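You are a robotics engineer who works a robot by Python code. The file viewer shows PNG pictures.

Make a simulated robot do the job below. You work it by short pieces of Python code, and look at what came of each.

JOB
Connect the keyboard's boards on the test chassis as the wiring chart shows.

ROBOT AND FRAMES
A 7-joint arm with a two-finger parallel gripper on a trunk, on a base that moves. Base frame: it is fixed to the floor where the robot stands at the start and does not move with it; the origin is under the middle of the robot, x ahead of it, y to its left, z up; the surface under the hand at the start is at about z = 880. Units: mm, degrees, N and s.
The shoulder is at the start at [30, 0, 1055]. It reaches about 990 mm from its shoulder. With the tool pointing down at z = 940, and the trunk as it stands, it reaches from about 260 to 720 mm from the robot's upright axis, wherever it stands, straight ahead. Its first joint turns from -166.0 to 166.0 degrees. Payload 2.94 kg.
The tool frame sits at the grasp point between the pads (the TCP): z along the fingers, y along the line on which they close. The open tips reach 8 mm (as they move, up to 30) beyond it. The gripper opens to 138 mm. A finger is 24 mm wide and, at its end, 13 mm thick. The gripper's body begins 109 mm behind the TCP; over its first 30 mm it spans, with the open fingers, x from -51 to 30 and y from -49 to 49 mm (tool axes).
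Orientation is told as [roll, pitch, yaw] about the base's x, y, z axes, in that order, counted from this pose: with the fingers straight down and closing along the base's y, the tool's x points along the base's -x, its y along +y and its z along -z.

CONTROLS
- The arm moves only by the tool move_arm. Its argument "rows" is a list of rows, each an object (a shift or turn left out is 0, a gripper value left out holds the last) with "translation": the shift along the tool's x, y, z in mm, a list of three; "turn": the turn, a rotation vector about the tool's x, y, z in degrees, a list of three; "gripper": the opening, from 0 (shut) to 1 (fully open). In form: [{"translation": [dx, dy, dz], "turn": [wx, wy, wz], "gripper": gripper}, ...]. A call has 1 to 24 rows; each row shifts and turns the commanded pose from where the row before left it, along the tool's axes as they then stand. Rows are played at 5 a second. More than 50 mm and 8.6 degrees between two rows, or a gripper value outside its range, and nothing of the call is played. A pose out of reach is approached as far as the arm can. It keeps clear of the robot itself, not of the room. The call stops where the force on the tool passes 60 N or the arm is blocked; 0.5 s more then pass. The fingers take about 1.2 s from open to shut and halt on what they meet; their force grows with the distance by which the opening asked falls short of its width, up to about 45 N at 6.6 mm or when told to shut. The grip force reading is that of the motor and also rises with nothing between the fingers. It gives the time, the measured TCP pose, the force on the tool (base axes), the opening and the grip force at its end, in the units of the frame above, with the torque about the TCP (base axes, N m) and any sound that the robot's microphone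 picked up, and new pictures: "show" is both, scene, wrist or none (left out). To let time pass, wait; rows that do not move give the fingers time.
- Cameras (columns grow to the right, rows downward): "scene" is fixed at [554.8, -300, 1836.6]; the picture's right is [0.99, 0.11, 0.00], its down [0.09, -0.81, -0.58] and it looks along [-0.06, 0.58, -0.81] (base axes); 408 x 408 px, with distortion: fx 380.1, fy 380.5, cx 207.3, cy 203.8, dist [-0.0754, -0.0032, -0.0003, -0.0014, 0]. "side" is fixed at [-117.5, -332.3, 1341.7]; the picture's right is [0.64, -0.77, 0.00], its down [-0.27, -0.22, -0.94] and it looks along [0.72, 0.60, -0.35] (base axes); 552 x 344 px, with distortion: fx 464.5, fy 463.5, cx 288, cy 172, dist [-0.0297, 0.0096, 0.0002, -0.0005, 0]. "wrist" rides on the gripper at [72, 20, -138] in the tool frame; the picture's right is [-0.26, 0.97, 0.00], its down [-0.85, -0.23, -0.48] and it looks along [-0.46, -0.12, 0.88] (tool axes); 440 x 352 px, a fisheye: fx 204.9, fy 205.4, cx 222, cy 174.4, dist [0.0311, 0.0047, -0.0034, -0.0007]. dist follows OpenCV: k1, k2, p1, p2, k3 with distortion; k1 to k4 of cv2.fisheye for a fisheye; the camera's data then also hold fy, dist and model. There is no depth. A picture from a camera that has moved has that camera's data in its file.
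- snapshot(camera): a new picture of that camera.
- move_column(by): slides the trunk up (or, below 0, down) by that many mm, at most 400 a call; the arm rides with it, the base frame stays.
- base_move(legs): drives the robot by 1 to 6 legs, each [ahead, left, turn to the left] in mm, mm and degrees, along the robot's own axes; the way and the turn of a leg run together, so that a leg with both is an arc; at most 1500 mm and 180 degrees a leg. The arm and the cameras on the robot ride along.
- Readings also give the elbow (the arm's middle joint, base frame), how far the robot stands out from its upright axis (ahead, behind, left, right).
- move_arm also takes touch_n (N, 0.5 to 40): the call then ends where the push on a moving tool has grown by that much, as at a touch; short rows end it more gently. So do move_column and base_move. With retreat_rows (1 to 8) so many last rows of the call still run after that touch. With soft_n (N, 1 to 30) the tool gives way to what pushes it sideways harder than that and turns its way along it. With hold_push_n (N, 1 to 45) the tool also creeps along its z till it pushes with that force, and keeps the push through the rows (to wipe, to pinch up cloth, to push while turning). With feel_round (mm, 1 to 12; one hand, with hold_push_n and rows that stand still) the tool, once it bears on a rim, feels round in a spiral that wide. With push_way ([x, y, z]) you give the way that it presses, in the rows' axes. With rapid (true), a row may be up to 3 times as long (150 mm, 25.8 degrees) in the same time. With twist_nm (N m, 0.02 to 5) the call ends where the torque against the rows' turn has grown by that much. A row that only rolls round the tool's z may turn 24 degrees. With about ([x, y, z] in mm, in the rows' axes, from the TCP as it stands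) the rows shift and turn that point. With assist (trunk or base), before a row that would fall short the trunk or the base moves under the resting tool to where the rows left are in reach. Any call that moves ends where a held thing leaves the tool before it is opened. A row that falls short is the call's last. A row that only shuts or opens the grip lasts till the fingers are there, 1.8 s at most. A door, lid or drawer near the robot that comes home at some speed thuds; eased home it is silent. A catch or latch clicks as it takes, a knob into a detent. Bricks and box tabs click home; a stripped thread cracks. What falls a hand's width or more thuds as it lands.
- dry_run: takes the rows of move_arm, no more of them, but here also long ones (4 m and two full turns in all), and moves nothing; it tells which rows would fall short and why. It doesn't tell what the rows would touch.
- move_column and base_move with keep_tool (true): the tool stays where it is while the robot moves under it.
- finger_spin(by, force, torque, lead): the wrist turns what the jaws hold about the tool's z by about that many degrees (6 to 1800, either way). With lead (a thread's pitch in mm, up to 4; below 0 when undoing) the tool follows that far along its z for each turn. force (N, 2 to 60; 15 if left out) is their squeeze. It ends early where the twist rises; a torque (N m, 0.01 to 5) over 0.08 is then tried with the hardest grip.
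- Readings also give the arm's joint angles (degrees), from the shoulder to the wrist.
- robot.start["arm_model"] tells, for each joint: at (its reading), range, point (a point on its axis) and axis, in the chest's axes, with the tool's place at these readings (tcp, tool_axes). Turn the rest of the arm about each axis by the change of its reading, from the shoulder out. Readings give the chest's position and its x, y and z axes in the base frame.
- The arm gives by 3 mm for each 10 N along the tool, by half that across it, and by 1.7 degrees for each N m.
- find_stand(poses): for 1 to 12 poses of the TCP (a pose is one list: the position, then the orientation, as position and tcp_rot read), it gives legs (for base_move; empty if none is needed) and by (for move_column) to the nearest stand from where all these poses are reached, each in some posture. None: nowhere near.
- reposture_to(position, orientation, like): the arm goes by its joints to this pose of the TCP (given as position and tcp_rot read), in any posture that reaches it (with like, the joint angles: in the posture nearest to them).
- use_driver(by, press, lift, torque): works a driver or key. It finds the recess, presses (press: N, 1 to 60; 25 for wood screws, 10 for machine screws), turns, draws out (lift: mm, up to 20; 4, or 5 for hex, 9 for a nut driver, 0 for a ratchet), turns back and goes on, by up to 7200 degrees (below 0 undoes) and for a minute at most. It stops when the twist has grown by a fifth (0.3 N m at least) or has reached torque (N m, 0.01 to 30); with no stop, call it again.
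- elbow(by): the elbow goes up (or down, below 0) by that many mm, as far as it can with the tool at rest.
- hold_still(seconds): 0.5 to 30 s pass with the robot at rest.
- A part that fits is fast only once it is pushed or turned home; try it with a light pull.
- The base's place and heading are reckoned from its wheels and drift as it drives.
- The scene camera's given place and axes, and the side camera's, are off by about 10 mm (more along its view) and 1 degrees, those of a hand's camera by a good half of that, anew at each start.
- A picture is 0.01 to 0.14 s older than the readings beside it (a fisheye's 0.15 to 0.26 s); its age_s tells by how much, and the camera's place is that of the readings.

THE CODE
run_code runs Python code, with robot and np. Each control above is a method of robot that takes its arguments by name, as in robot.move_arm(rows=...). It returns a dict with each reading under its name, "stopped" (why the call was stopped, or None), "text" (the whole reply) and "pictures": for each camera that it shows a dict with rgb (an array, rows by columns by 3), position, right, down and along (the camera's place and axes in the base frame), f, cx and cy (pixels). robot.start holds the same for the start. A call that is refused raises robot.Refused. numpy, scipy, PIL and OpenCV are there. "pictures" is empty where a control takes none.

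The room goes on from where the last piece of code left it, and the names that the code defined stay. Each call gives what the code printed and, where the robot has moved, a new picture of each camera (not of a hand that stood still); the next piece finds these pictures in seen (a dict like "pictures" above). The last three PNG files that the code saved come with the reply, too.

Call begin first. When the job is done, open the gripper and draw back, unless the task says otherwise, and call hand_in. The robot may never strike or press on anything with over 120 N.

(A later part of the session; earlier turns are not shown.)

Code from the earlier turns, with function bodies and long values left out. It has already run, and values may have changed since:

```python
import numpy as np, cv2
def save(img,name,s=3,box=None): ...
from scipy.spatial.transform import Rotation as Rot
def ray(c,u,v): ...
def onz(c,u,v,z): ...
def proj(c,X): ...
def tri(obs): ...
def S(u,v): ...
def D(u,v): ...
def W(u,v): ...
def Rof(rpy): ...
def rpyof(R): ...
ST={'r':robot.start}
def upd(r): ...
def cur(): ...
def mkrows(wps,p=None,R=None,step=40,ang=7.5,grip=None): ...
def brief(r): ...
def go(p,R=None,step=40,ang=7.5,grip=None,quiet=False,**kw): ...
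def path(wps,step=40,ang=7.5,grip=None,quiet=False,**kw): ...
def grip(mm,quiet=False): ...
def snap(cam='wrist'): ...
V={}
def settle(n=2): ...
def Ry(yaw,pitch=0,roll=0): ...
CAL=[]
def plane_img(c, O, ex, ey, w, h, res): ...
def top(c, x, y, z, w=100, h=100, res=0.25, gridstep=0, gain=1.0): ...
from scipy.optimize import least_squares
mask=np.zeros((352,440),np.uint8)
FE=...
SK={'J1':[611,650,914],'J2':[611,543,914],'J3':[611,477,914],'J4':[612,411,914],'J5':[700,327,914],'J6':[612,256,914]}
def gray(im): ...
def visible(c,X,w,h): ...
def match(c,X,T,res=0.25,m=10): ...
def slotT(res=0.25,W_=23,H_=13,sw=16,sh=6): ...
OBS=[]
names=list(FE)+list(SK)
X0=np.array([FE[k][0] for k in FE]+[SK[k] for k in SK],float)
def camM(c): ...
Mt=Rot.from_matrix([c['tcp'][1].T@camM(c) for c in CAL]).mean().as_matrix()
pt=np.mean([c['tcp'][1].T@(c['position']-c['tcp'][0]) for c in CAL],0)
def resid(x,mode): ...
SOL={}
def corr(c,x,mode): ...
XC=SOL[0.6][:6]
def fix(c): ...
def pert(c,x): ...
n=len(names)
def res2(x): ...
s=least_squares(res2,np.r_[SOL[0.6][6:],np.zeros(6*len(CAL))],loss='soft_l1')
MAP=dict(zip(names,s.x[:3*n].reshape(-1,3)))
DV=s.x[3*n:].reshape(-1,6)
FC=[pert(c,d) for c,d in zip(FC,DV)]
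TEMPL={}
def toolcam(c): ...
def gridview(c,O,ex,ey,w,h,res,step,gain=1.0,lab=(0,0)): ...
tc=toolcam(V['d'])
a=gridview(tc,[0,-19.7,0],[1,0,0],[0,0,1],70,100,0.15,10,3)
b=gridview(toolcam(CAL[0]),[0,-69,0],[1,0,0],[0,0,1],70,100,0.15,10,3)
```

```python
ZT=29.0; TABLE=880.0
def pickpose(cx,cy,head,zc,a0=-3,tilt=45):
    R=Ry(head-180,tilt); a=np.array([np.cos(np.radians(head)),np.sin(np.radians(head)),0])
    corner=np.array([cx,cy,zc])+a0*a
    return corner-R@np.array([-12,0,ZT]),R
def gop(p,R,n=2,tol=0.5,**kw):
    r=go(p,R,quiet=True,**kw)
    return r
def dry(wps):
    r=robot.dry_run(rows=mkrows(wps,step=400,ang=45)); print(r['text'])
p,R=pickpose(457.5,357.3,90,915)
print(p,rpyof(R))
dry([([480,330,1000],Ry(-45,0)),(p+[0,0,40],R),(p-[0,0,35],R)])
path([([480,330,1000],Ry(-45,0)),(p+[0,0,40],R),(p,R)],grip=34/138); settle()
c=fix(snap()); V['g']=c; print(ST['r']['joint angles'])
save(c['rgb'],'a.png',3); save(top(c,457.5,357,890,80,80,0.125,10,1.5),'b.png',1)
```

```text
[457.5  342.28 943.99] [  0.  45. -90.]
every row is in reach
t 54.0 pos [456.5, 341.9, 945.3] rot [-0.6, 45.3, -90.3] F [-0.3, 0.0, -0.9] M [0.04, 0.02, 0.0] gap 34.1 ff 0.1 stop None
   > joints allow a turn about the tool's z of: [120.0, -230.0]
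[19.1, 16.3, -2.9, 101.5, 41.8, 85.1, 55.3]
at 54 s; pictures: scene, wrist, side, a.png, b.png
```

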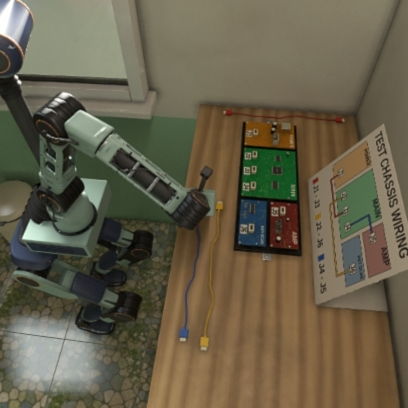

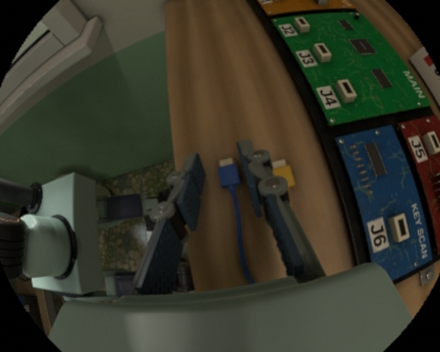

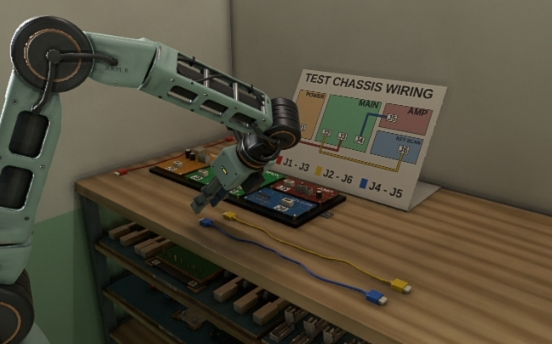

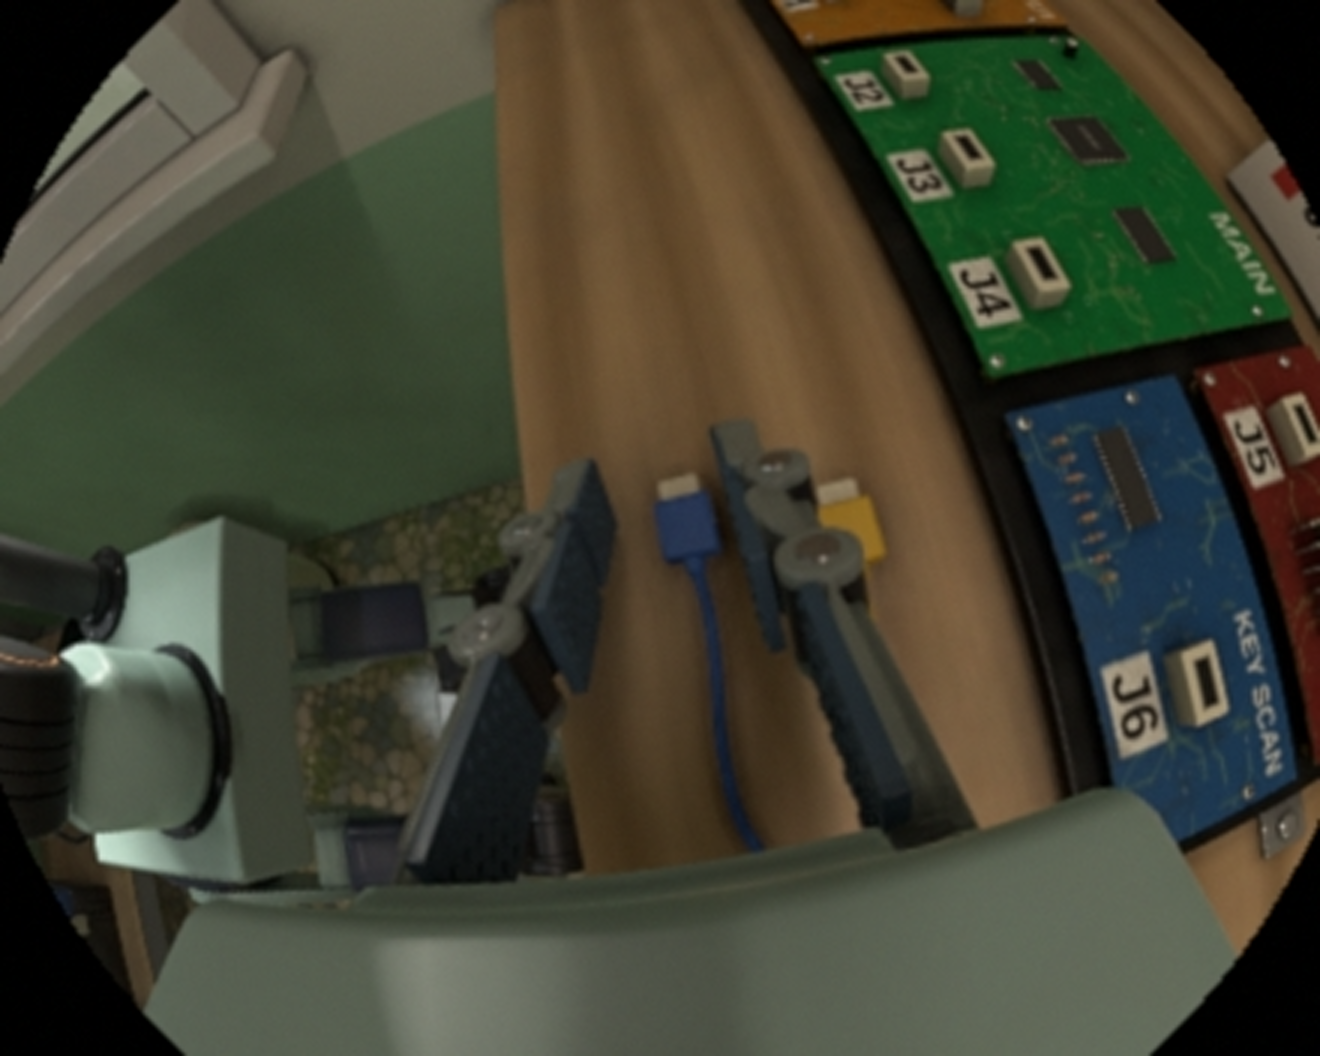

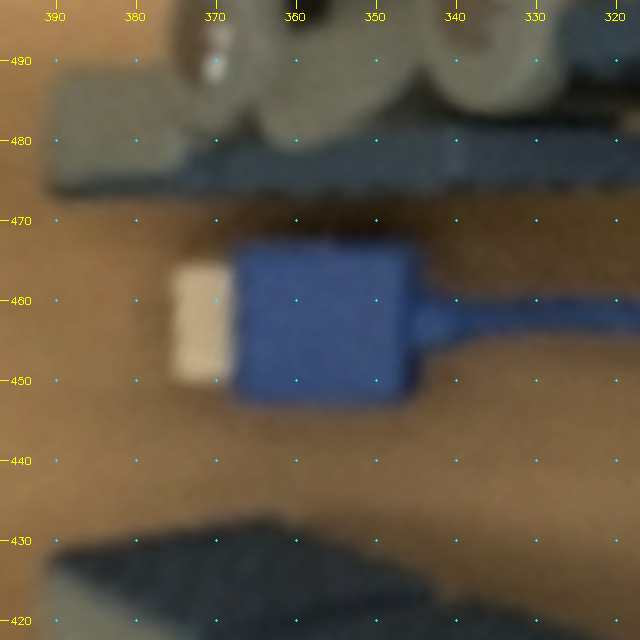

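```python
p,R=pickpose(457.3,356.8,90,890)
go(p,R); r=settle(); brief(r)
r=go(p-[0,0,16],R,step=2,touch_n=2.5)
r=settle(3); brief(r)
pp,RR=cur(); print('corner',pp+RR@[-12,0,ZT])
c=fix(snap()); save(c['rgb'],'a.png',6,(150,110,300,230)); save(top(c,457.5,357,890,80,80,0.125,10,1.5),'b.png',1)
```

```text
t 55.1 pos [459.0, 342.3, 918.4] rot [0.4, 45.1, -90.2] F [-0.7, -0.7, 0.5] M [-0.04, -0.01, 0.04] gap 34.1 ff 0.0 stop None
   > joints allow a turn about the tool's z of: [120.0, -230.0]
t 55.5 pos [459.2, 342.1, 918.3] rot [0.4, 44.9, -90.1] F [-0.2, 0.3, -0.2] M [0.0, 0.02, -0.01] gap 34.1 ff 0.0 stop None
   > mean force: [0.0, 0.2, -0.12]
   > joints allow a turn about the tool's z of: [120.0, -230.0]
t 57.4 pos [457.8, 341.3, 909.2] rot [-0.1, 45.0, -90.2] F [-0.4, 0.4, 0.8] M [0.04, 0.0, -0.01] gap 34.1 ff 0.1 stop stopped in row 7: the force on the tool changed by as much as was asked; the commanded pose now lies on the row's line, as far along as the tool got
   > joints allow a turn about the tool's z of: [120.0, -230.0]
   > stopped in row 7: the force on the tool changed by as much as was asked; the commanded pose now lies on the row's line, as far along as the tool got
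t 58.0 pos [457.7, 341.4, 909.2] rot [-0.1, 45.0, -90.2] F [0.6, 0.5, -0.6] M [0.01, -0.05, -0.02] gap 34.1 ff 0.1 stop None
   > mean force: [-0.07, 0.21, 0.53]
   > joints allow a turn about the tool's z of: [120.0, -230.0]
corner [457.69 353.42 880.21]
at 58 s; pictures: scene, wrist, side, a.png, b.png
```

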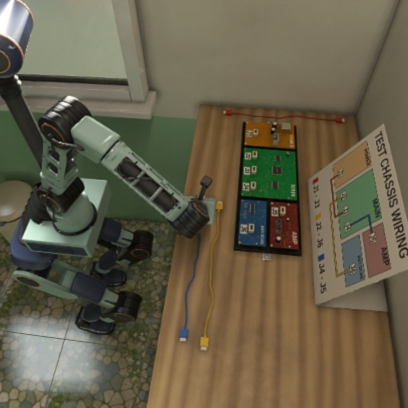

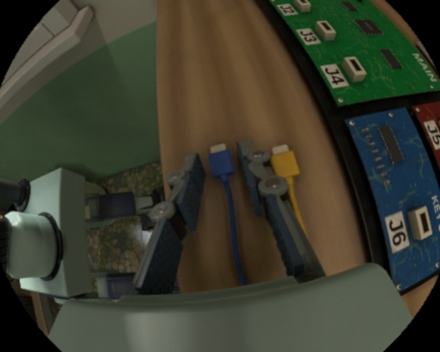

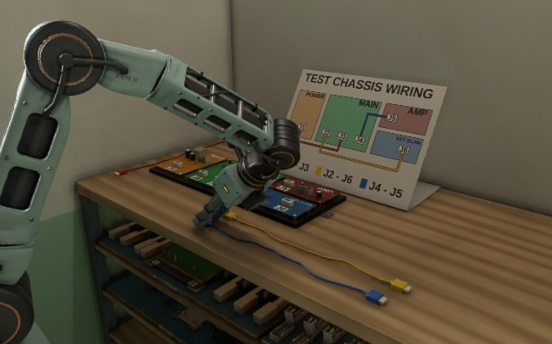

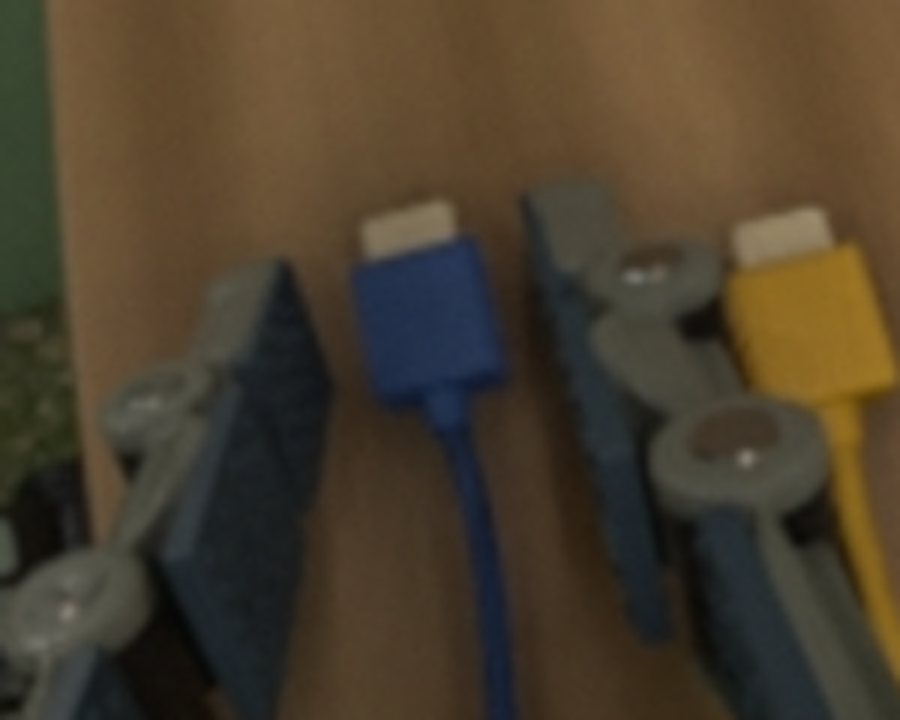

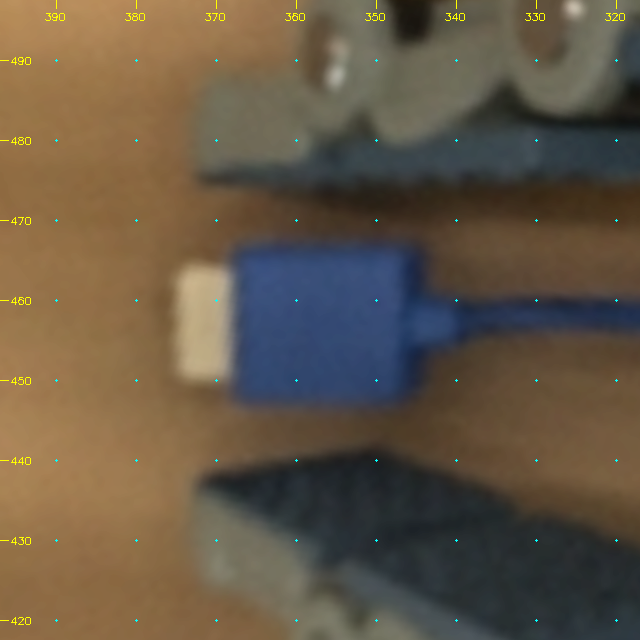

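```python
pp,RR=cur()
r=upd(robot.move_arm(rows=[{'translation':list(RR.T@[0,0,0.8])},{}])); brief(r)
grip(24); r=grip(0); settle()
c=fix(snap()); V['h0']=c
pp,RR=cur(); go(pp+[0,0,40],RR,step=10); settle()
c=fix(snap()); V['h1']=c
save(np.hstack([V[k]['rgb'][120:220,170:280] for k in('h0','h1')]),'a.png',6)
```

```text
t 58.6 pos [457.2, 341.6, 911.0] rot [-0.1, 45.0, -90.2] F [0.0, -0.2, 0.3] M [-0.02, 0.0, -0.01] gap 34.1 ff 0.0 stop None
   > joints allow a turn about the tool's z of: [120.0, -230.0]
t 59.3 pos [457.2, 341.5, 911.1] rot [-0.1, 45.0, -90.2] F [0.9, 0.9, -0.8] M [0.0, 0.04, 0.05] gap 23.9 ff 0.0 stop None
   > mean force: [0.15, -0.03, 0.14]
   > joints allow a turn about the tool's z of: [120.0, -230.0]
t 60.1 pos [457.2, 341.6, 911.0] rot [-0.1, 45.0, -90.2] F [-0.1, -0.3, -0.2] M [0.01, 0.0, 0.02] gap 20.0 ff 44.5 stop None
   > mean force: [-0.1, 0.43, 0.32]
   > joints allow a turn about the tool's z of: [120.0, -230.0]
t 61.8 pos [455.6, 341.6, 950.3] rot [-0.1, 45.0, -90.1] F [-0.2, 1.0, 1.1] M [0.0, 0.03, -0.01] gap 20.0 ff 44.7 stop None
   > joints allow a turn about the tool's z of: [120.0, -230.0]
at 62 s; pictures: scene, wrist, side, a.png
```

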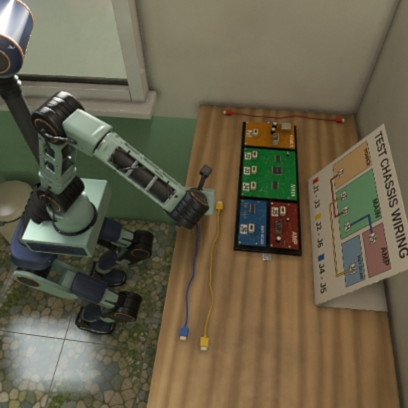

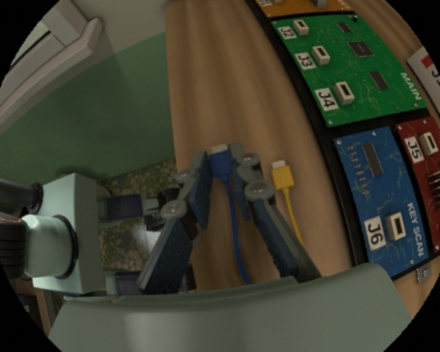

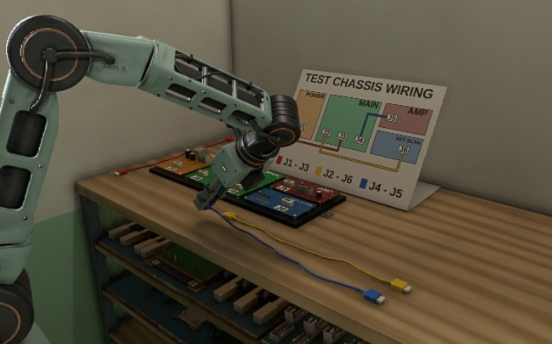

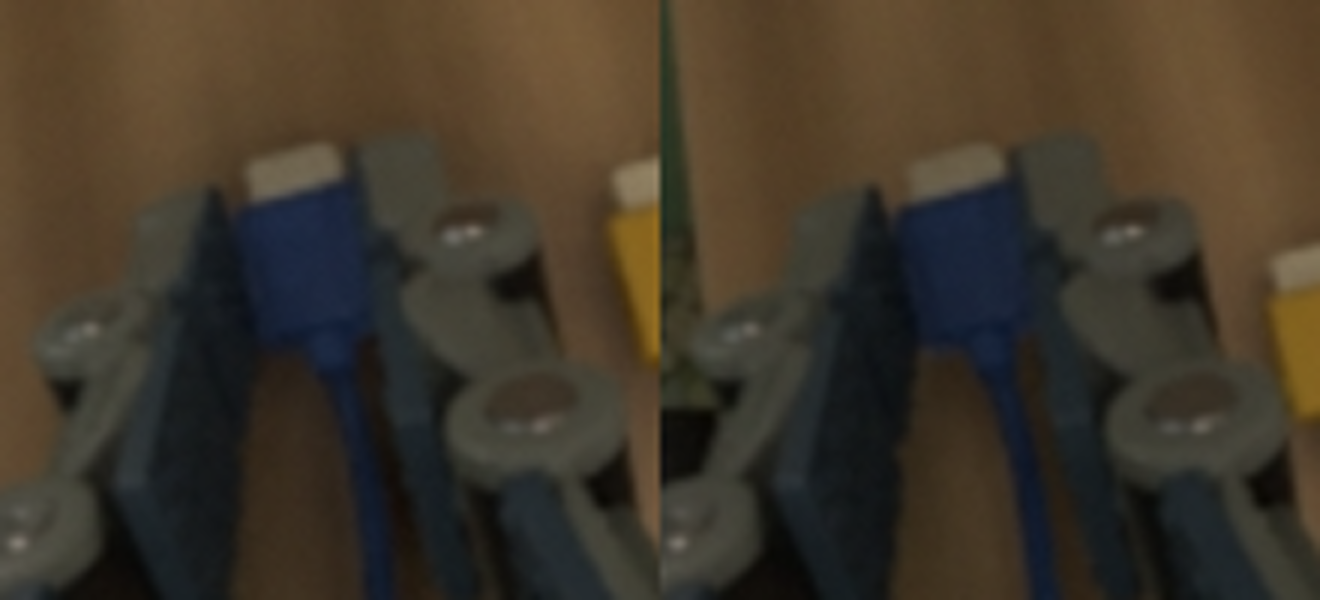

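```python
pp,RR=V['h0']['tcp']
PL_c=RR.T@(np.array([457.3,356.8,885])-pp); print(PL_c)
R=Ry(-90,45)
go([450,560,955],R,step=20); settle()
s1=snap('side')
go([520,470,1050],Ry(-45,0),step=25,ang=6); settle()
s2=snap('side')
save(np.vstack([s1['rgb'],s2['rgb']]),'a.png',2)
```

```text
[-7.64  0.1  29.13]
t 64.9 pos [449.2, 560.7, 955.4] rot [-0.1, 45.0, -90.1] F [0.4, -0.3, -0.9] M [-0.02, -0.01, -0.02] gap 20.0 ff 45.0 stop None
   > joints allow a turn about the tool's z of: [100.0, -250.0]
t 68.0 pos [523.5, 470.6, 1051.9] rot [-0.1, 0.2, -44.8] F [-0.5, 0.2, 0.2] M [0.02, 0.0, 0.02] gap 20.0 ff 45.1 stop None
   > joints allow a turn about the tool's z of: [110.0, -250.0]
at 68 s; pictures: scene, wrist, side, a.png
```

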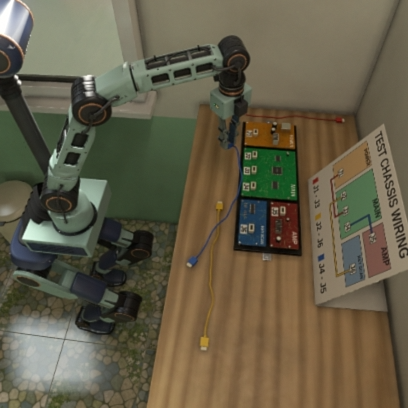

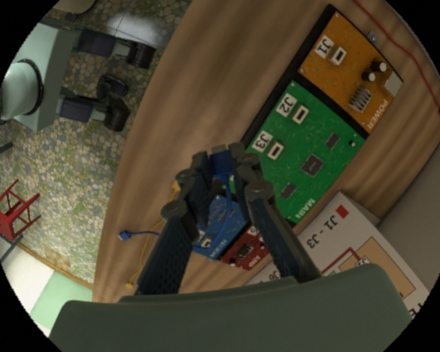

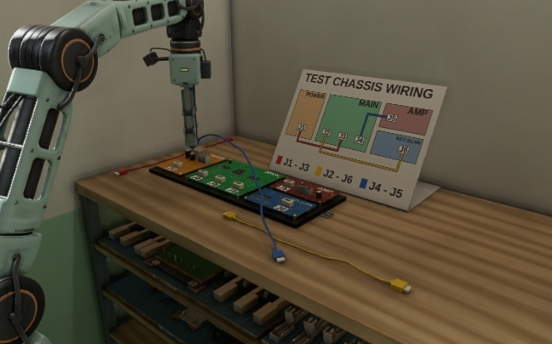

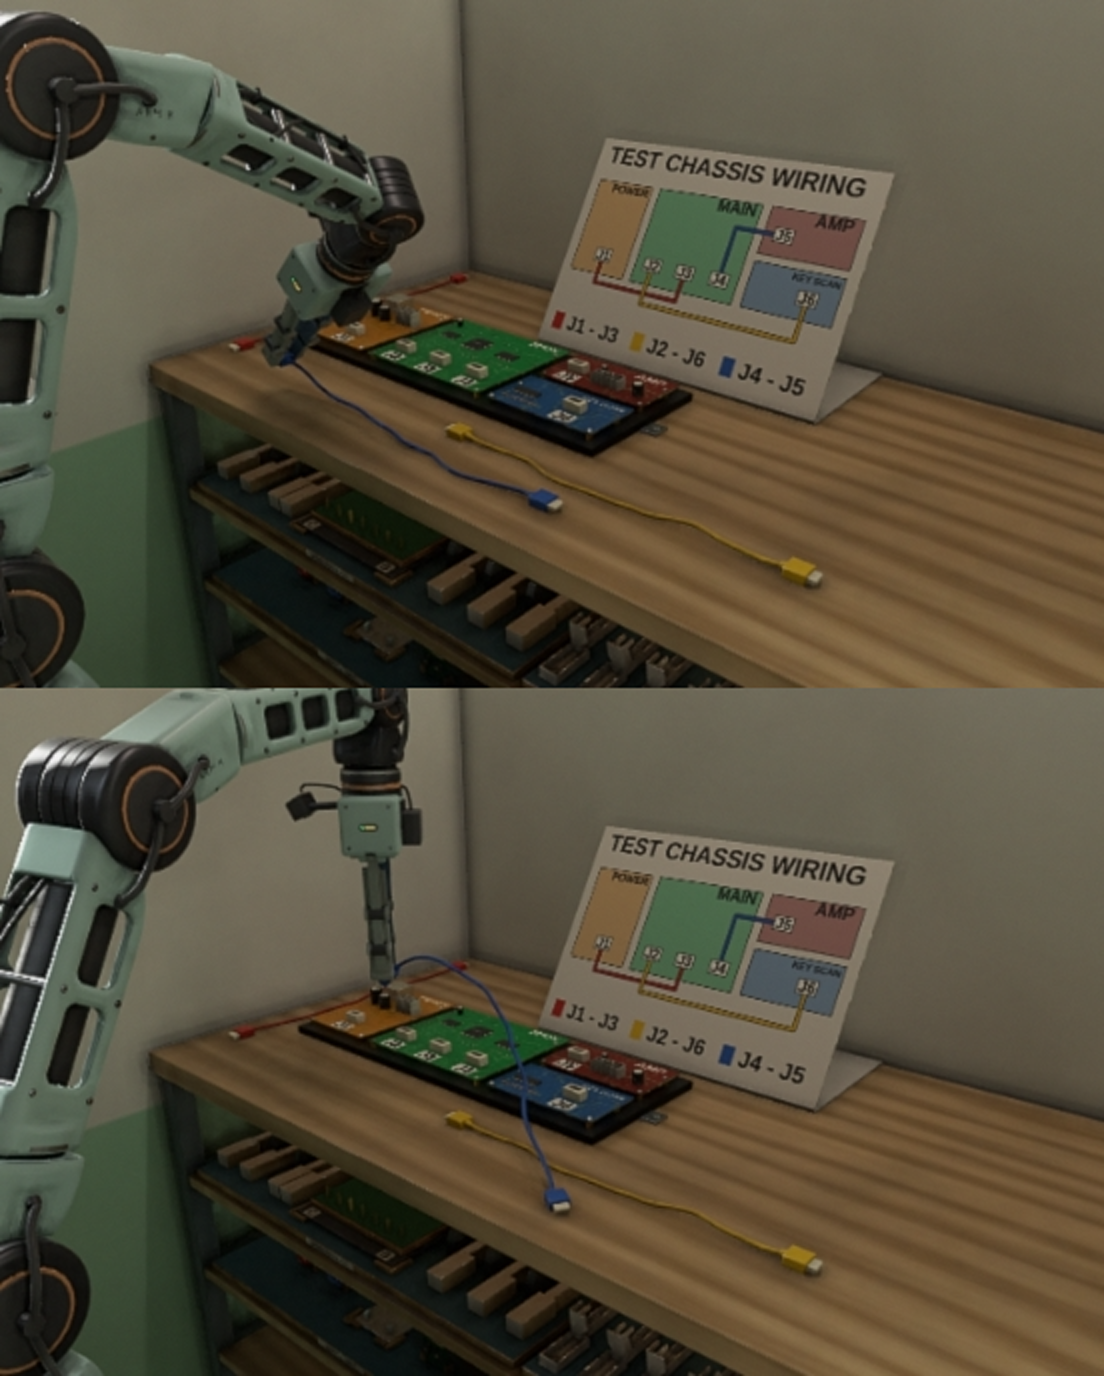

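```python
RI=Ry(0,-45)
def inspose(J,h,R=RI,plc=None):
    # TCP such that plug tip is h above the socket top
    plc=PL_c if plc is None else plc
    return MAP[J]+[0,0,h+19.5]-R@plc
go([630,400,1030],Ry(-20,-25),step=20,ang=5); settle()
s1=snap('side')
go(inspose('J5',25),RI,step=20,ang=5); settle()
s2=snap('side'); c=fix(snap()); V['i']=c
save(np.vstack([s1['rgb'],s2['rgb']]),'a.png',2); save(c['rgb'],'b.png',3)
```

```text
t 71.2 pos [629.4, 400.0, 1029.6] rot [-0.2, -25.1, -19.5] F [0.2, 0.6, -0.4] M [0.03, -0.01, -0.03] gap 20.0 ff 45.2 stop None
   > joints allow a turn about the tool's z of: [140.0, -220.0]
t 73.3 pos [673.8, 330.7, 974.5] rot [0.3, -45.1, -0.3] F [-0.3, -0.6, -0.4] M [0.04, -0.03, 0.01] gap 20.0 ff 44.7 stop None
   > joints allow a turn about the tool's z of: [220.0, -220.0]
at 74 s; pictures: scene, wrist, side, a.png, b.png
```

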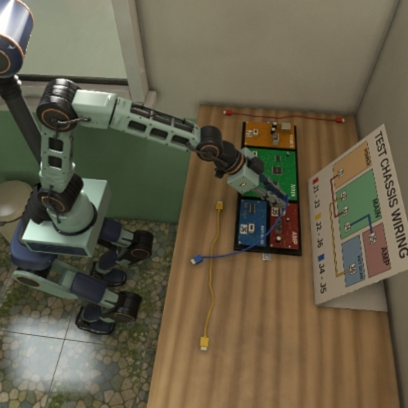

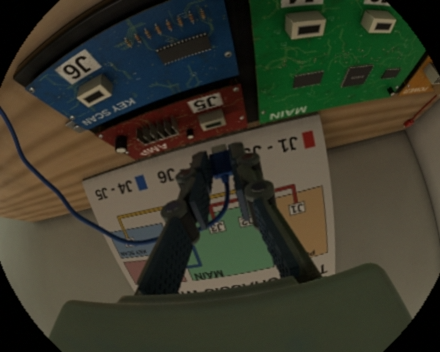

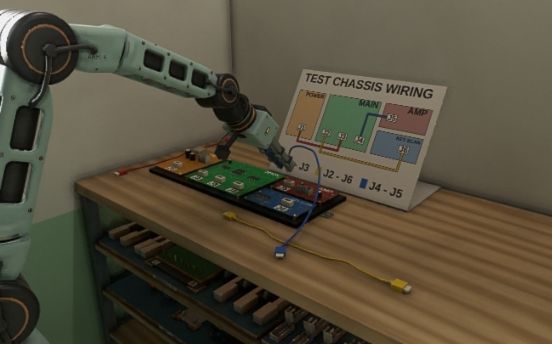

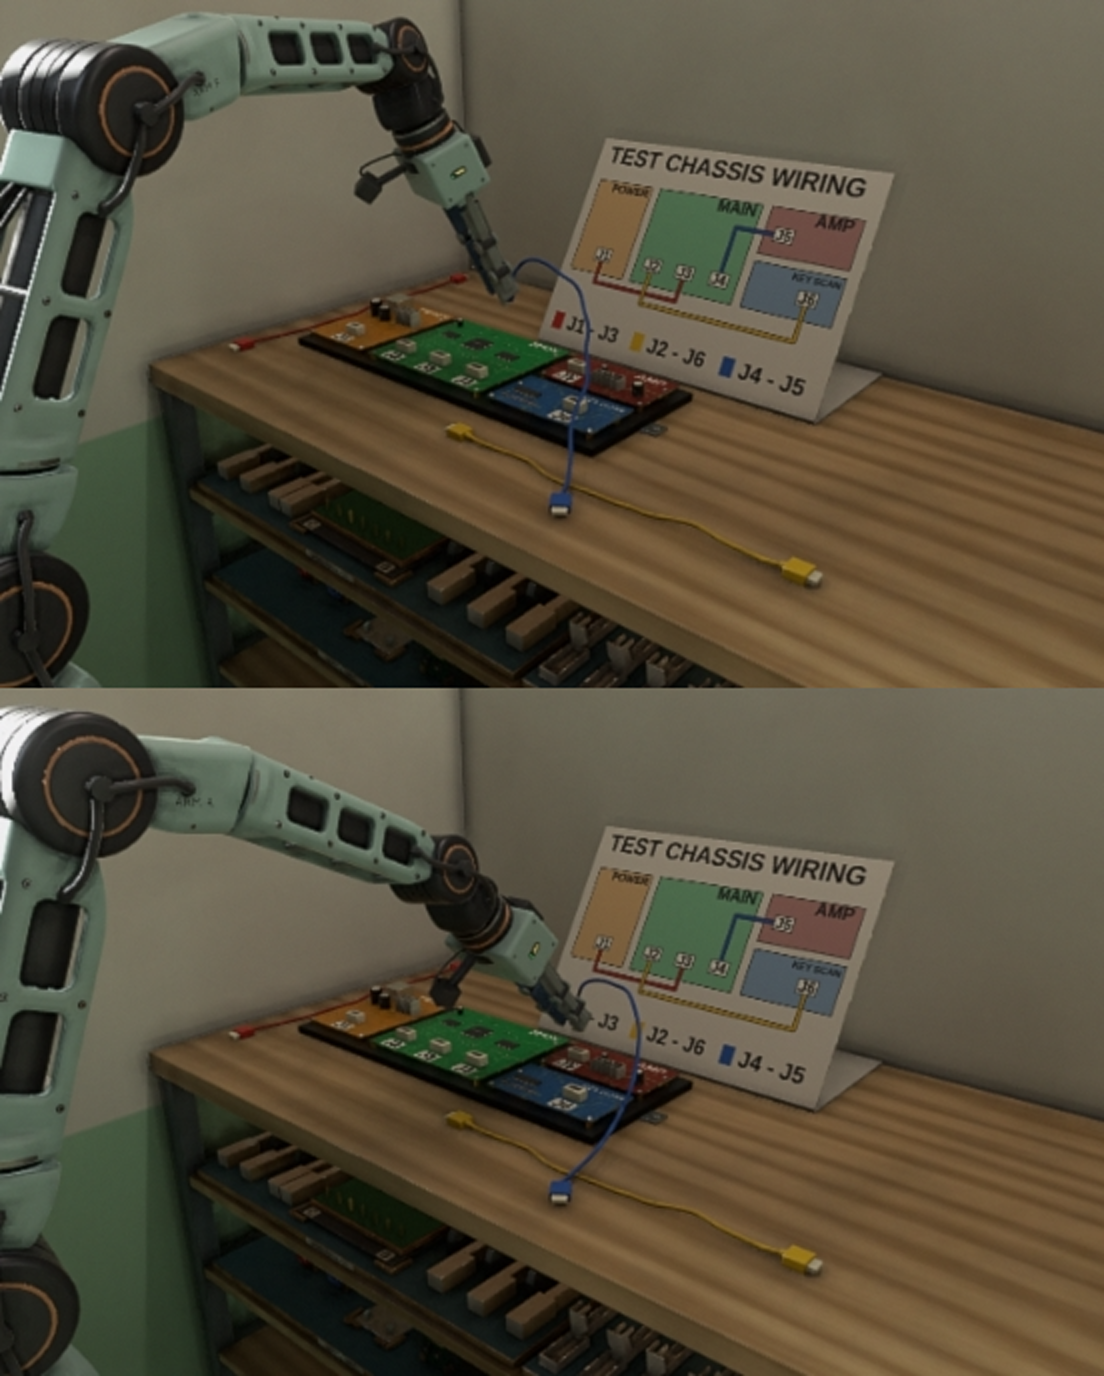

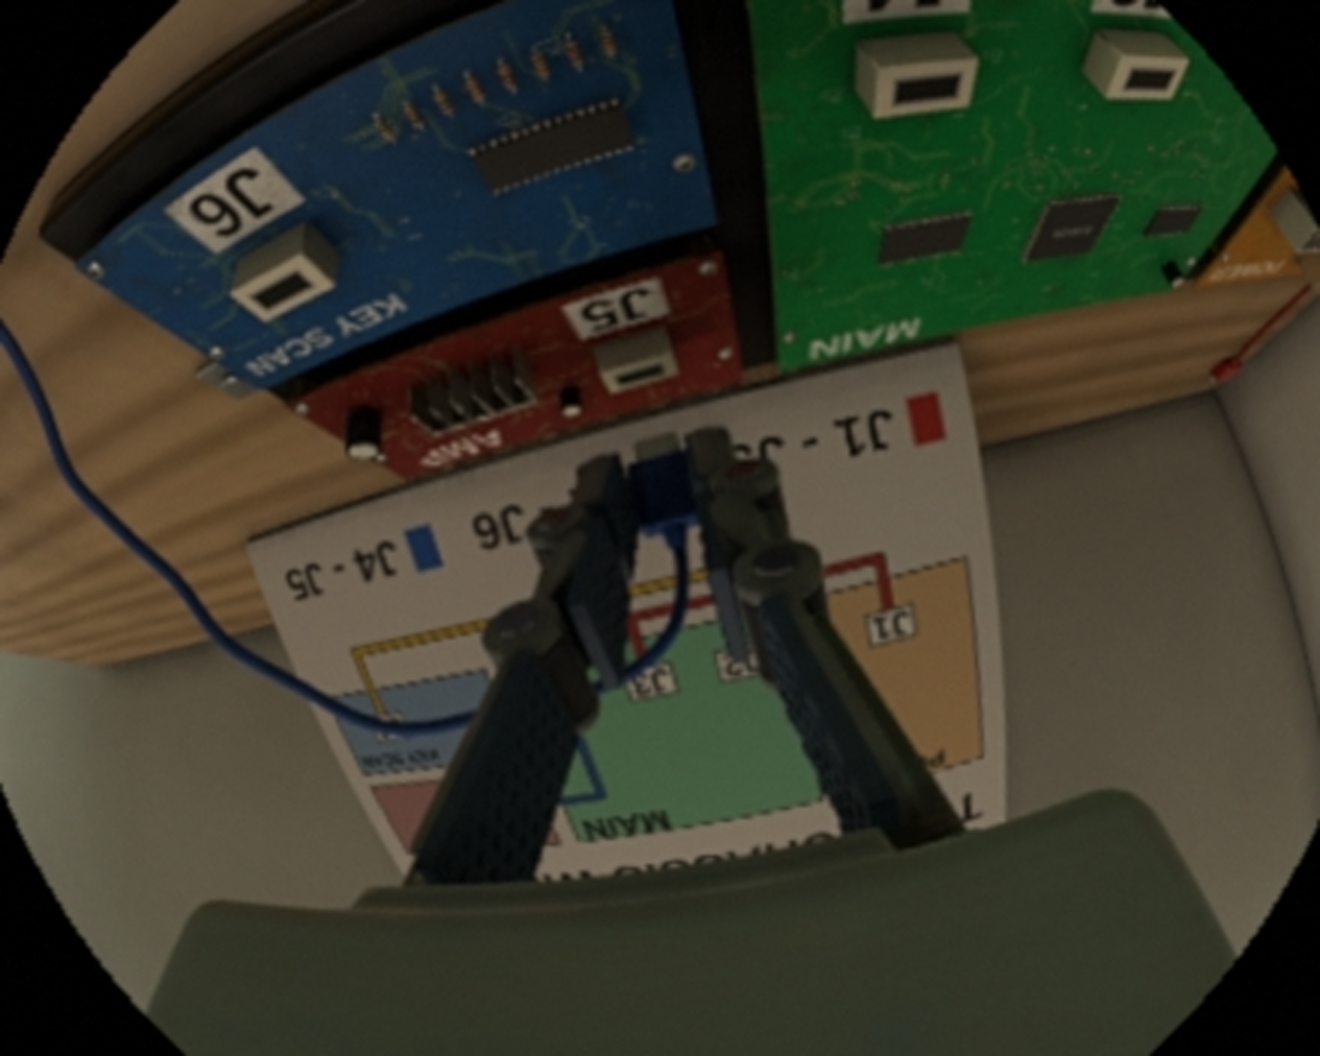

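```python
mask2=np.zeros((352,440),np.uint8); cv2.circle(mask2,(222,174),218,255,-1)
for poly in ([(188,150),(245,138),(262,152),(278,185),(330,280),(130,300),(158,205)],[(0,352),(45,320),(60,295),(290,272),(380,258),(440,330),(440,352)]):
    cv2.fillPoly(mask2,[np.array(poly,np.int32)],0)
def visible2(c,X,w,h):
    cs=np.array([[X[0]+a*h/2,X[1]+b*w/2,X[2]] for a in(-1,0,1) for b in(-1,0,1)])
    uv=proj(c,cs)
    return all(3<u<436 and 3<v<348 and mask2[int(v),int(u)] for u,v in uv)
def localize(c,skip=(),verbose=True):
    ob=[]
    for k,(T,w,h) in TEMPL.items():
        if k not in skip and visible2(c,MAP[k],w,h):
            Y,s=match(c,MAP[k],T,m=7)
            if s>0.75: ob.append((k,proj(c,Y)[0]))
    for k in SK:
        if k not in skip and visible2(c,MAP[k],24,14):
            Y,s=match(c,MAP[k],slotT(),m=6)
            if s>0.8: ob.append((k,proj(c,Y)[0]))
    def f(x):
        d=pert(c,x); return np.concatenate([(proj(d,MAP[k])[0]-uv)/0.2 for k,uv in ob]+[x/[1,1,1,.15,.15,.15]])
    s=least_squares(f,np.zeros(6),loss='soft_l1')
    if verbose: print('loc',[k for k,_ in ob],s.x,'rms px',np.sqrt(np.mean(s.fun[:-6]**2))*.2 if ob else None)
    d=pert(c,s.x); tcm=toolcam(c); Rt=camM(d)@camM(tcm).T; d['tool']=(d['position']-Rt@tcm['position'],Rt)
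    return d
AX=np.array([1,0,1])/np.sqrt(2); NX=np.array([1,0,-1])/np.sqrt(2)
def plugview(c,plc=None,ax=None):
    plc=PL_c if plc is None else plc
    tcm=toolcam(c)
    return gridview(tcm,plc+NX*5,[0,-1,0],AX,50,60,0.1,5,2.5)
def status(c,J):
    p,R=c['tool']; tip=p+R@(PL_c+19.5*AX); e=tip-MAP[J]
    print('tip-socket',e,'axis',R@AX,'rpy',rpyof(R),'reading diff',p-c['tcp'][0]); return e
c=localize(V['i']); status(c,'J5')
save(np.hstack([plugview(V['h0']),plugview(c)]),'a.png',1)
```

```text
loc ['L5', 'L6', 'C1', 'C2', 'C3', 'TM', 'TK', 'TA', 'J4', 'J5', 'J6'] [-0.14 -0.43 -0.37 -0.04  0.07 -0.06] rms px 0.28086983045318475
tip-socket [ 0.33  0.73 24.56] axis [ 0.  0. -1.] rpy [  0.02 -45.02  -0.18] reading diff [ 0.21 -0.25 -0.42]
at 74 s; pictures: a.png
```

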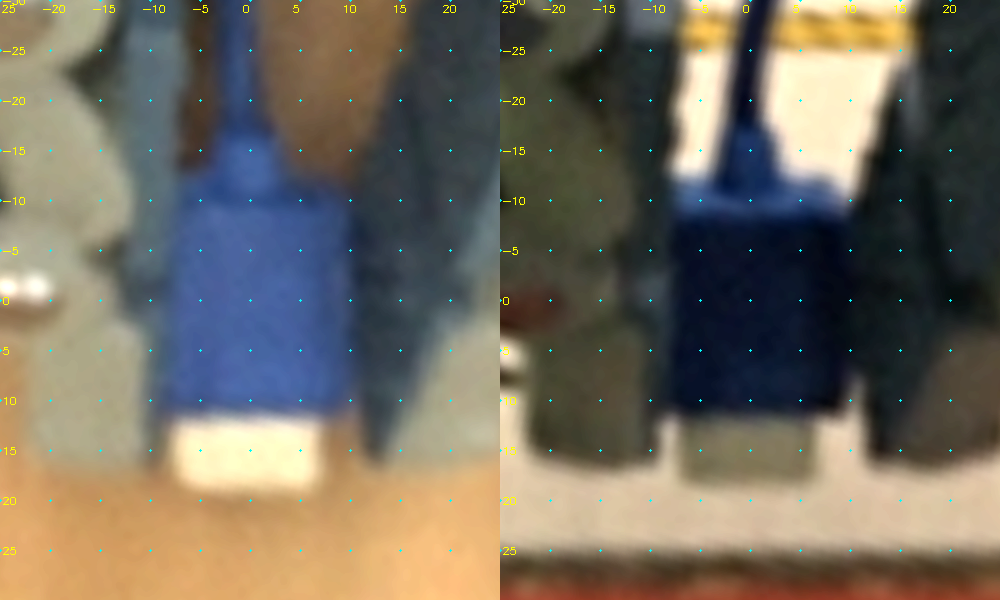

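```python
def rel(d,n=1,dR=None,hold=1,**kw):
    p,R=cur(); row={'translation':[float(x) for x in R.T@np.array(d,float)/n]}
    if dR is not None: row['turn']=[float(x) for x in R.T@np.array(dR,float)/n]
    return upd(robot.move_arm(rows=[row]*n+[{}]*hold,**kw))
def frontview(c,J):
    return gridview(c,MAP[J]+[-2.5,0,8],[0,-1,0],[0,0,-1],60,60,0.1,5,2.2,lab=(0,-8))
def servo(J,h,e,skip=()):
    d=np.array([0,0,h])-e
    rel(d,max(1,int(np.ceil(np.linalg.norm(d)/6))),hold=2)
    c=localize(fix(snap()),skip=skip); return c,status(c,J)
e=status(c,'J5')
c,e=servo('J5',8,e)
c,e=servo('J5',3,e,skip=('J5',))
save(frontview(c,'J5'),'a.png',1)
```

```text
tip-socket [ 0.33  0.73 24.56] axis [ 0.  0. -1.] rpy [  0.02 -45.02  -0.18] reading diff [ 0.21 -0.25 -0.42]
loc ['L5', 'L6', 'C3', 'TM', 'TK', 'TA', 'J4', 'J5', 'J6'] [-0.58  0.43 -0.15 -0.11 -0.02  0.02] rms px 0.25478760058467914
tip-socket [-0.56 -0.28  9.  ] axis [-0.  0. -1.] rpy [  0.06 -44.96  -0.3 ] reading diff [-0.34  0.76 -0.45]
loc ['L5', 'L6', 'C3', 'TM', 'TK', 'TA', 'J4', 'J6'] [-0.27  0.6   0.07 -0.02  0.01  0.02] rms px 0.2425874574717525
tip-socket [ 0.01 -0.29  3.19] axis [-0.  0. -1.] rpy [  0.11 -44.98  -0.3 ] reading diff [-0.38  1.12  0.63]
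at 76 s; pictures: scene, wrist, side, a.png
```

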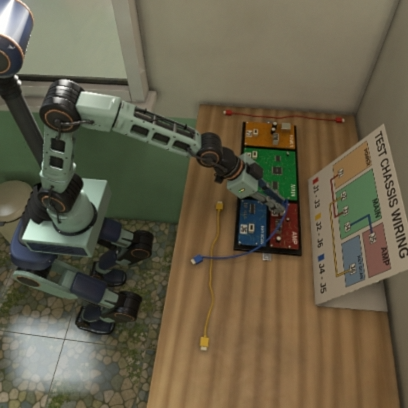

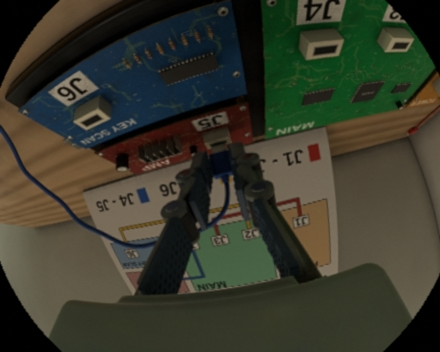

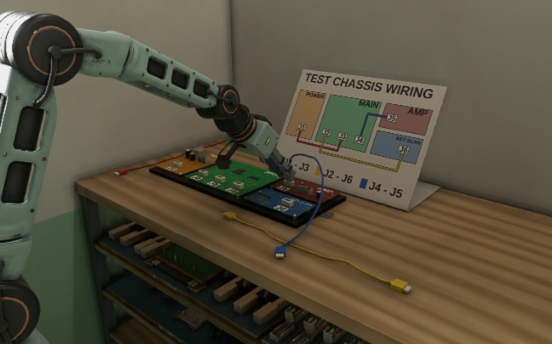

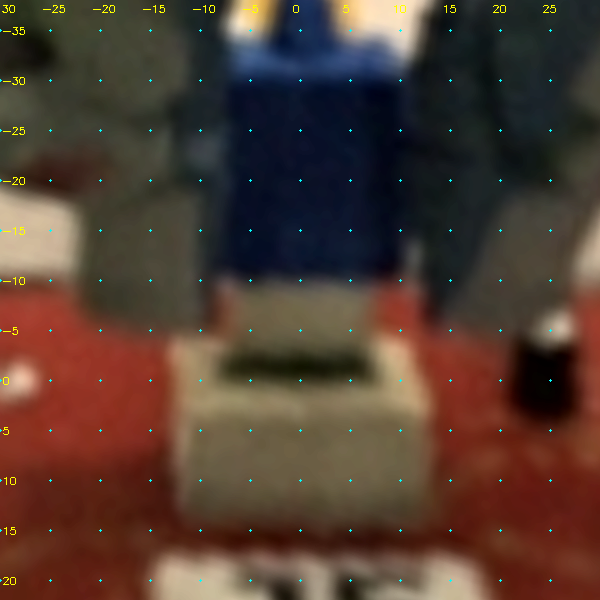

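```python
r=rel([-0.2,0.2,-9],9,hold=0,touch_n=5); brief(r)
r=settle(3); brief(r)
c=localize(fix(snap()),skip=('J5',)); e=status(c,'J5')
save(np.hstack([frontview(c,'J5'),plugview(c)]),'a.png',1)
```

```text
t 78.2 pos [673.0, 330.0, 947.8] rot [0.0, -45.6, -0.1] F [0.8, -0.8, 0.5] M [-0.02, -0.07, 0.0] gap 20.0 ff 44.5 stop stopped in row 9: the force on the tool changed by as much as was asked; the commanded pose now lies on the row's line, as far along as the tool got
   > joints allow a turn about the tool's z of: [220.0, -230.0]
   > stopped in row 9: the force on the tool changed by as much as was asked; the commanded pose now lies on the row's line, as far along as the tool got
t 78.9 pos [673.3, 330.0, 948.0] rot [0.0, -45.3, -0.2] F [0.6, -0.3, 0.6] M [0.03, -0.07, 0.03] gap 20.0 ff 44.6 stop None
   > mean force: [0.5, 0.06, 0.91]
   > joints allow a turn about the tool's z of: [220.0, -230.0]
loc ['L5', 'L6', 'TM', 'TK', 'TA', 'J4', 'J6'] [ 0.3  -0.23 -0.38  0.02  0.01 -0.06] rms px 0.0987384476051014
tip-socket [ 0.9  -0.26 -1.87] axis [ 0. -0. -1.] rpy [ -0.08 -45.26  -0.15] reading diff [ 0.84  0.02 -0.36]
at 79 s; pictures: scene, wrist, side, a.png
```

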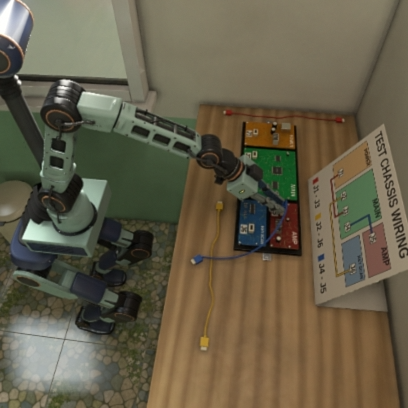

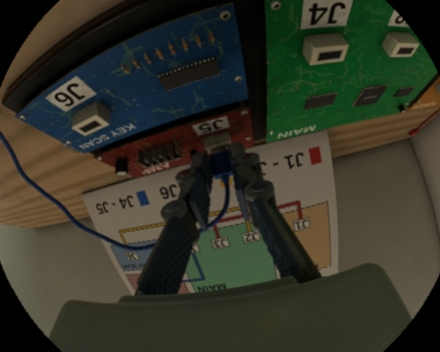

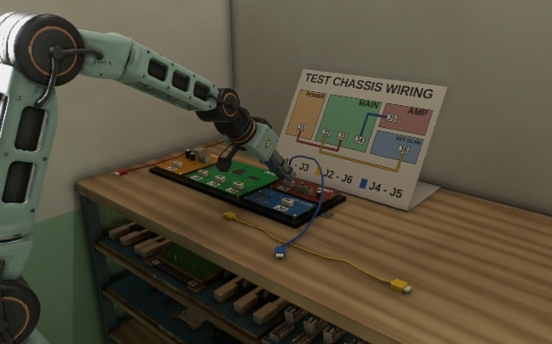

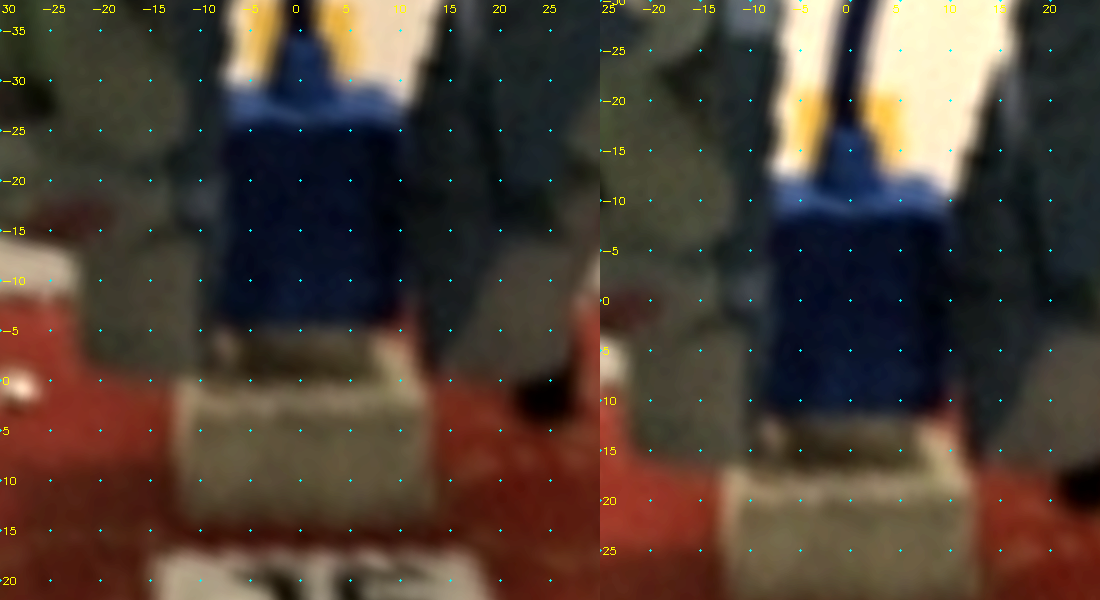

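```python
def press(J,n,dz=1.0,fmax=16):
    for i in range(n):
        r=rel([0,0,-dz],1,hold=2)
        p,R=cur(); tip=p+R@(PL_c+19.5*AX)-MAP[J]
        F=np.array(r.get('mean force',r['force']))
        extra=[l for l in r['text'].split('\n') if 'sound' in l.lower() or 'click' in l.lower() or 'heard' in l.lower()]
        print(i,tip,'F',F,'pitch',r['tcp_rot'],r['stopped'],extra)
        if np.linalg.norm(F)>fmax or r['stopped']: break
    return r
r=press('J5',6,1.0,14)
c=localize(fix(snap()),skip=('J5',)); e=status(c,'J5')
save(np.hstack([frontview(c,'J5'),plugview(c)]),'a.png',1)
```

```text
0 [-0.05 -0.22 -1.55] F [ 1.74 -0.31  2.88] pitch [-0.1, -45.4, -0.2] None []
1 [-0.05 -0.14 -1.55] F [ 0.6  -0.09  3.76] pitch [0.0, -45.4, -0.2] None []
2 [-0.03 -0.22 -1.56] F [ 0.01 -0.19  4.89] pitch [-0.1, -45.6, -0.2] None []
3 [ 0.05 -0.1  -1.72] F [-0.41 -0.64  6.08] pitch [0.0, -45.9, -0.1] None []
4 [ 1.15 -0.9  -2.52] F [ 0.04 -0.36  6.65] pitch [0.0, -45.9, -0.1] None []
5 [ 1.15 -1.05 -2.62] F [0.05 0.01 6.52] pitch [-0.2, -45.9, -0.1] None []
loc ['L5', 'L6', 'TM', 'TK', 'TA', 'J4', 'J6'] [ 0.25  0.19 -0.39 -0.01  0.03 -0.03] rms px 0.09061601192477545
tip-socket [ 0.9  -0.23 -2.99] axis [ 0.02 -0.   -1.  ] rpy [ -0.21 -45.92  -0.02] reading diff [-0.25  0.79 -0.38]
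at 83 s; pictures: scene, wrist, side, a.png
```

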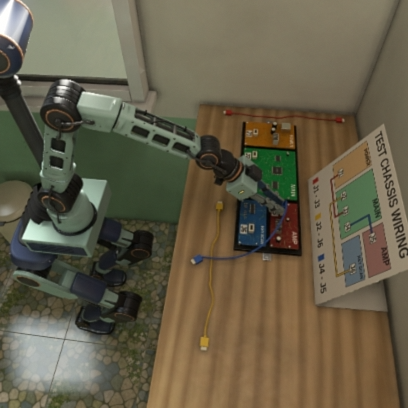

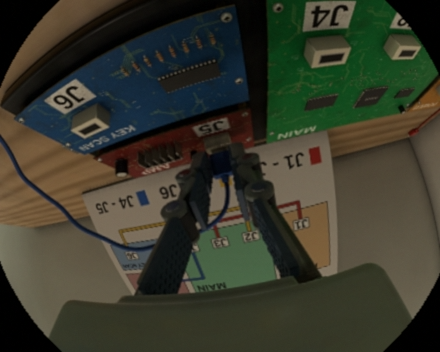

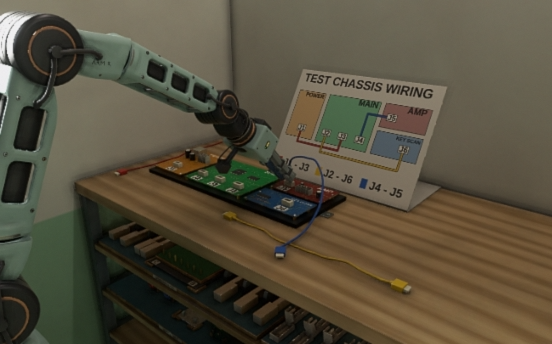

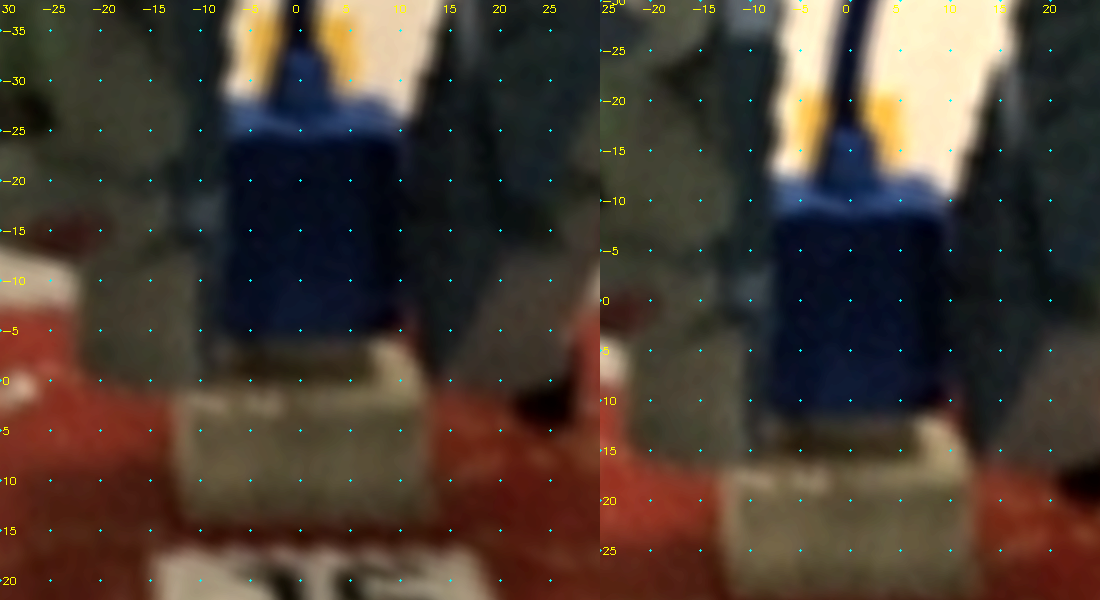

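```python
r=press('J5',12,1.2,16)
c=localize(fix(snap()),skip=('J5',)); e=status(c,'J5')
save(np.hstack([frontview(c,'J5'),plugview(c)]),'a.png',1)
```

```text
0 [ 0.87 -1.37 -2.52] F [-0.77  0.07  8.35] pitch [-0.1, -46.1, -0.1] None []
1 [ 0.87 -1.37 -3.02] F [-0.75 -0.17  9.46] pitch [-0.1, -46.1, -0.1] None []
2 [ 0.73 -0.95 -3.28] F [-0.32 -0.22 11.04] pitch [-0.2, -46.2, -0.1] None []
3 [ 1.37  0.03 -6.92] F [0.37 0.14 7.99] pitch [-0.1, -46.1, -0.1] None ['heard: snap']
4 [ 1.77 -0.12 -6.62] F [1.33 0.43 8.8 ] pitch [0.1, -46.1, -0.1] None []
5 [ 1.84 -0.27 -6.58] F [ 0.59  0.34 10.44] pitch [-0.1, -46.4, -0.1] None []
6 [ 1.8  -0.27 -6.64] F [ 0.98  0.23 12.26] pitch [-0.1, -46.5, -0.1] None []
7 [ 1.82 -0.24 -6.64] F [ 0.76 -0.02 13.41] pitch [0.0, -46.7, -0.2] None []
8 [ 1.92 -0.32 -6.64] F [-1.83  0.11 15.39] pitch [-0.1, -46.7, -0.2] None []
9 [ 1.78 -0.15 -6.7 ] F [ 0.82  0.3  16.79] pitch [0.0, -46.8, 0.0] None []
loc ['L5', 'L6', 'TM', 'TK', 'TA', 'J4', 'J6'] [-0.29  0.19 -1.06 -0.04 -0.05 -0.01] rms px 0.09838943793432763
tip-socket [ 1.13 -0.32 -7.97] axis [ 0.03 -0.   -1.  ] rpy [ -0.1  -46.8   -0.08] reading diff [-0.65 -0.06 -1.27]
at 90 s; pictures: scene, wrist, side, a.png
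```

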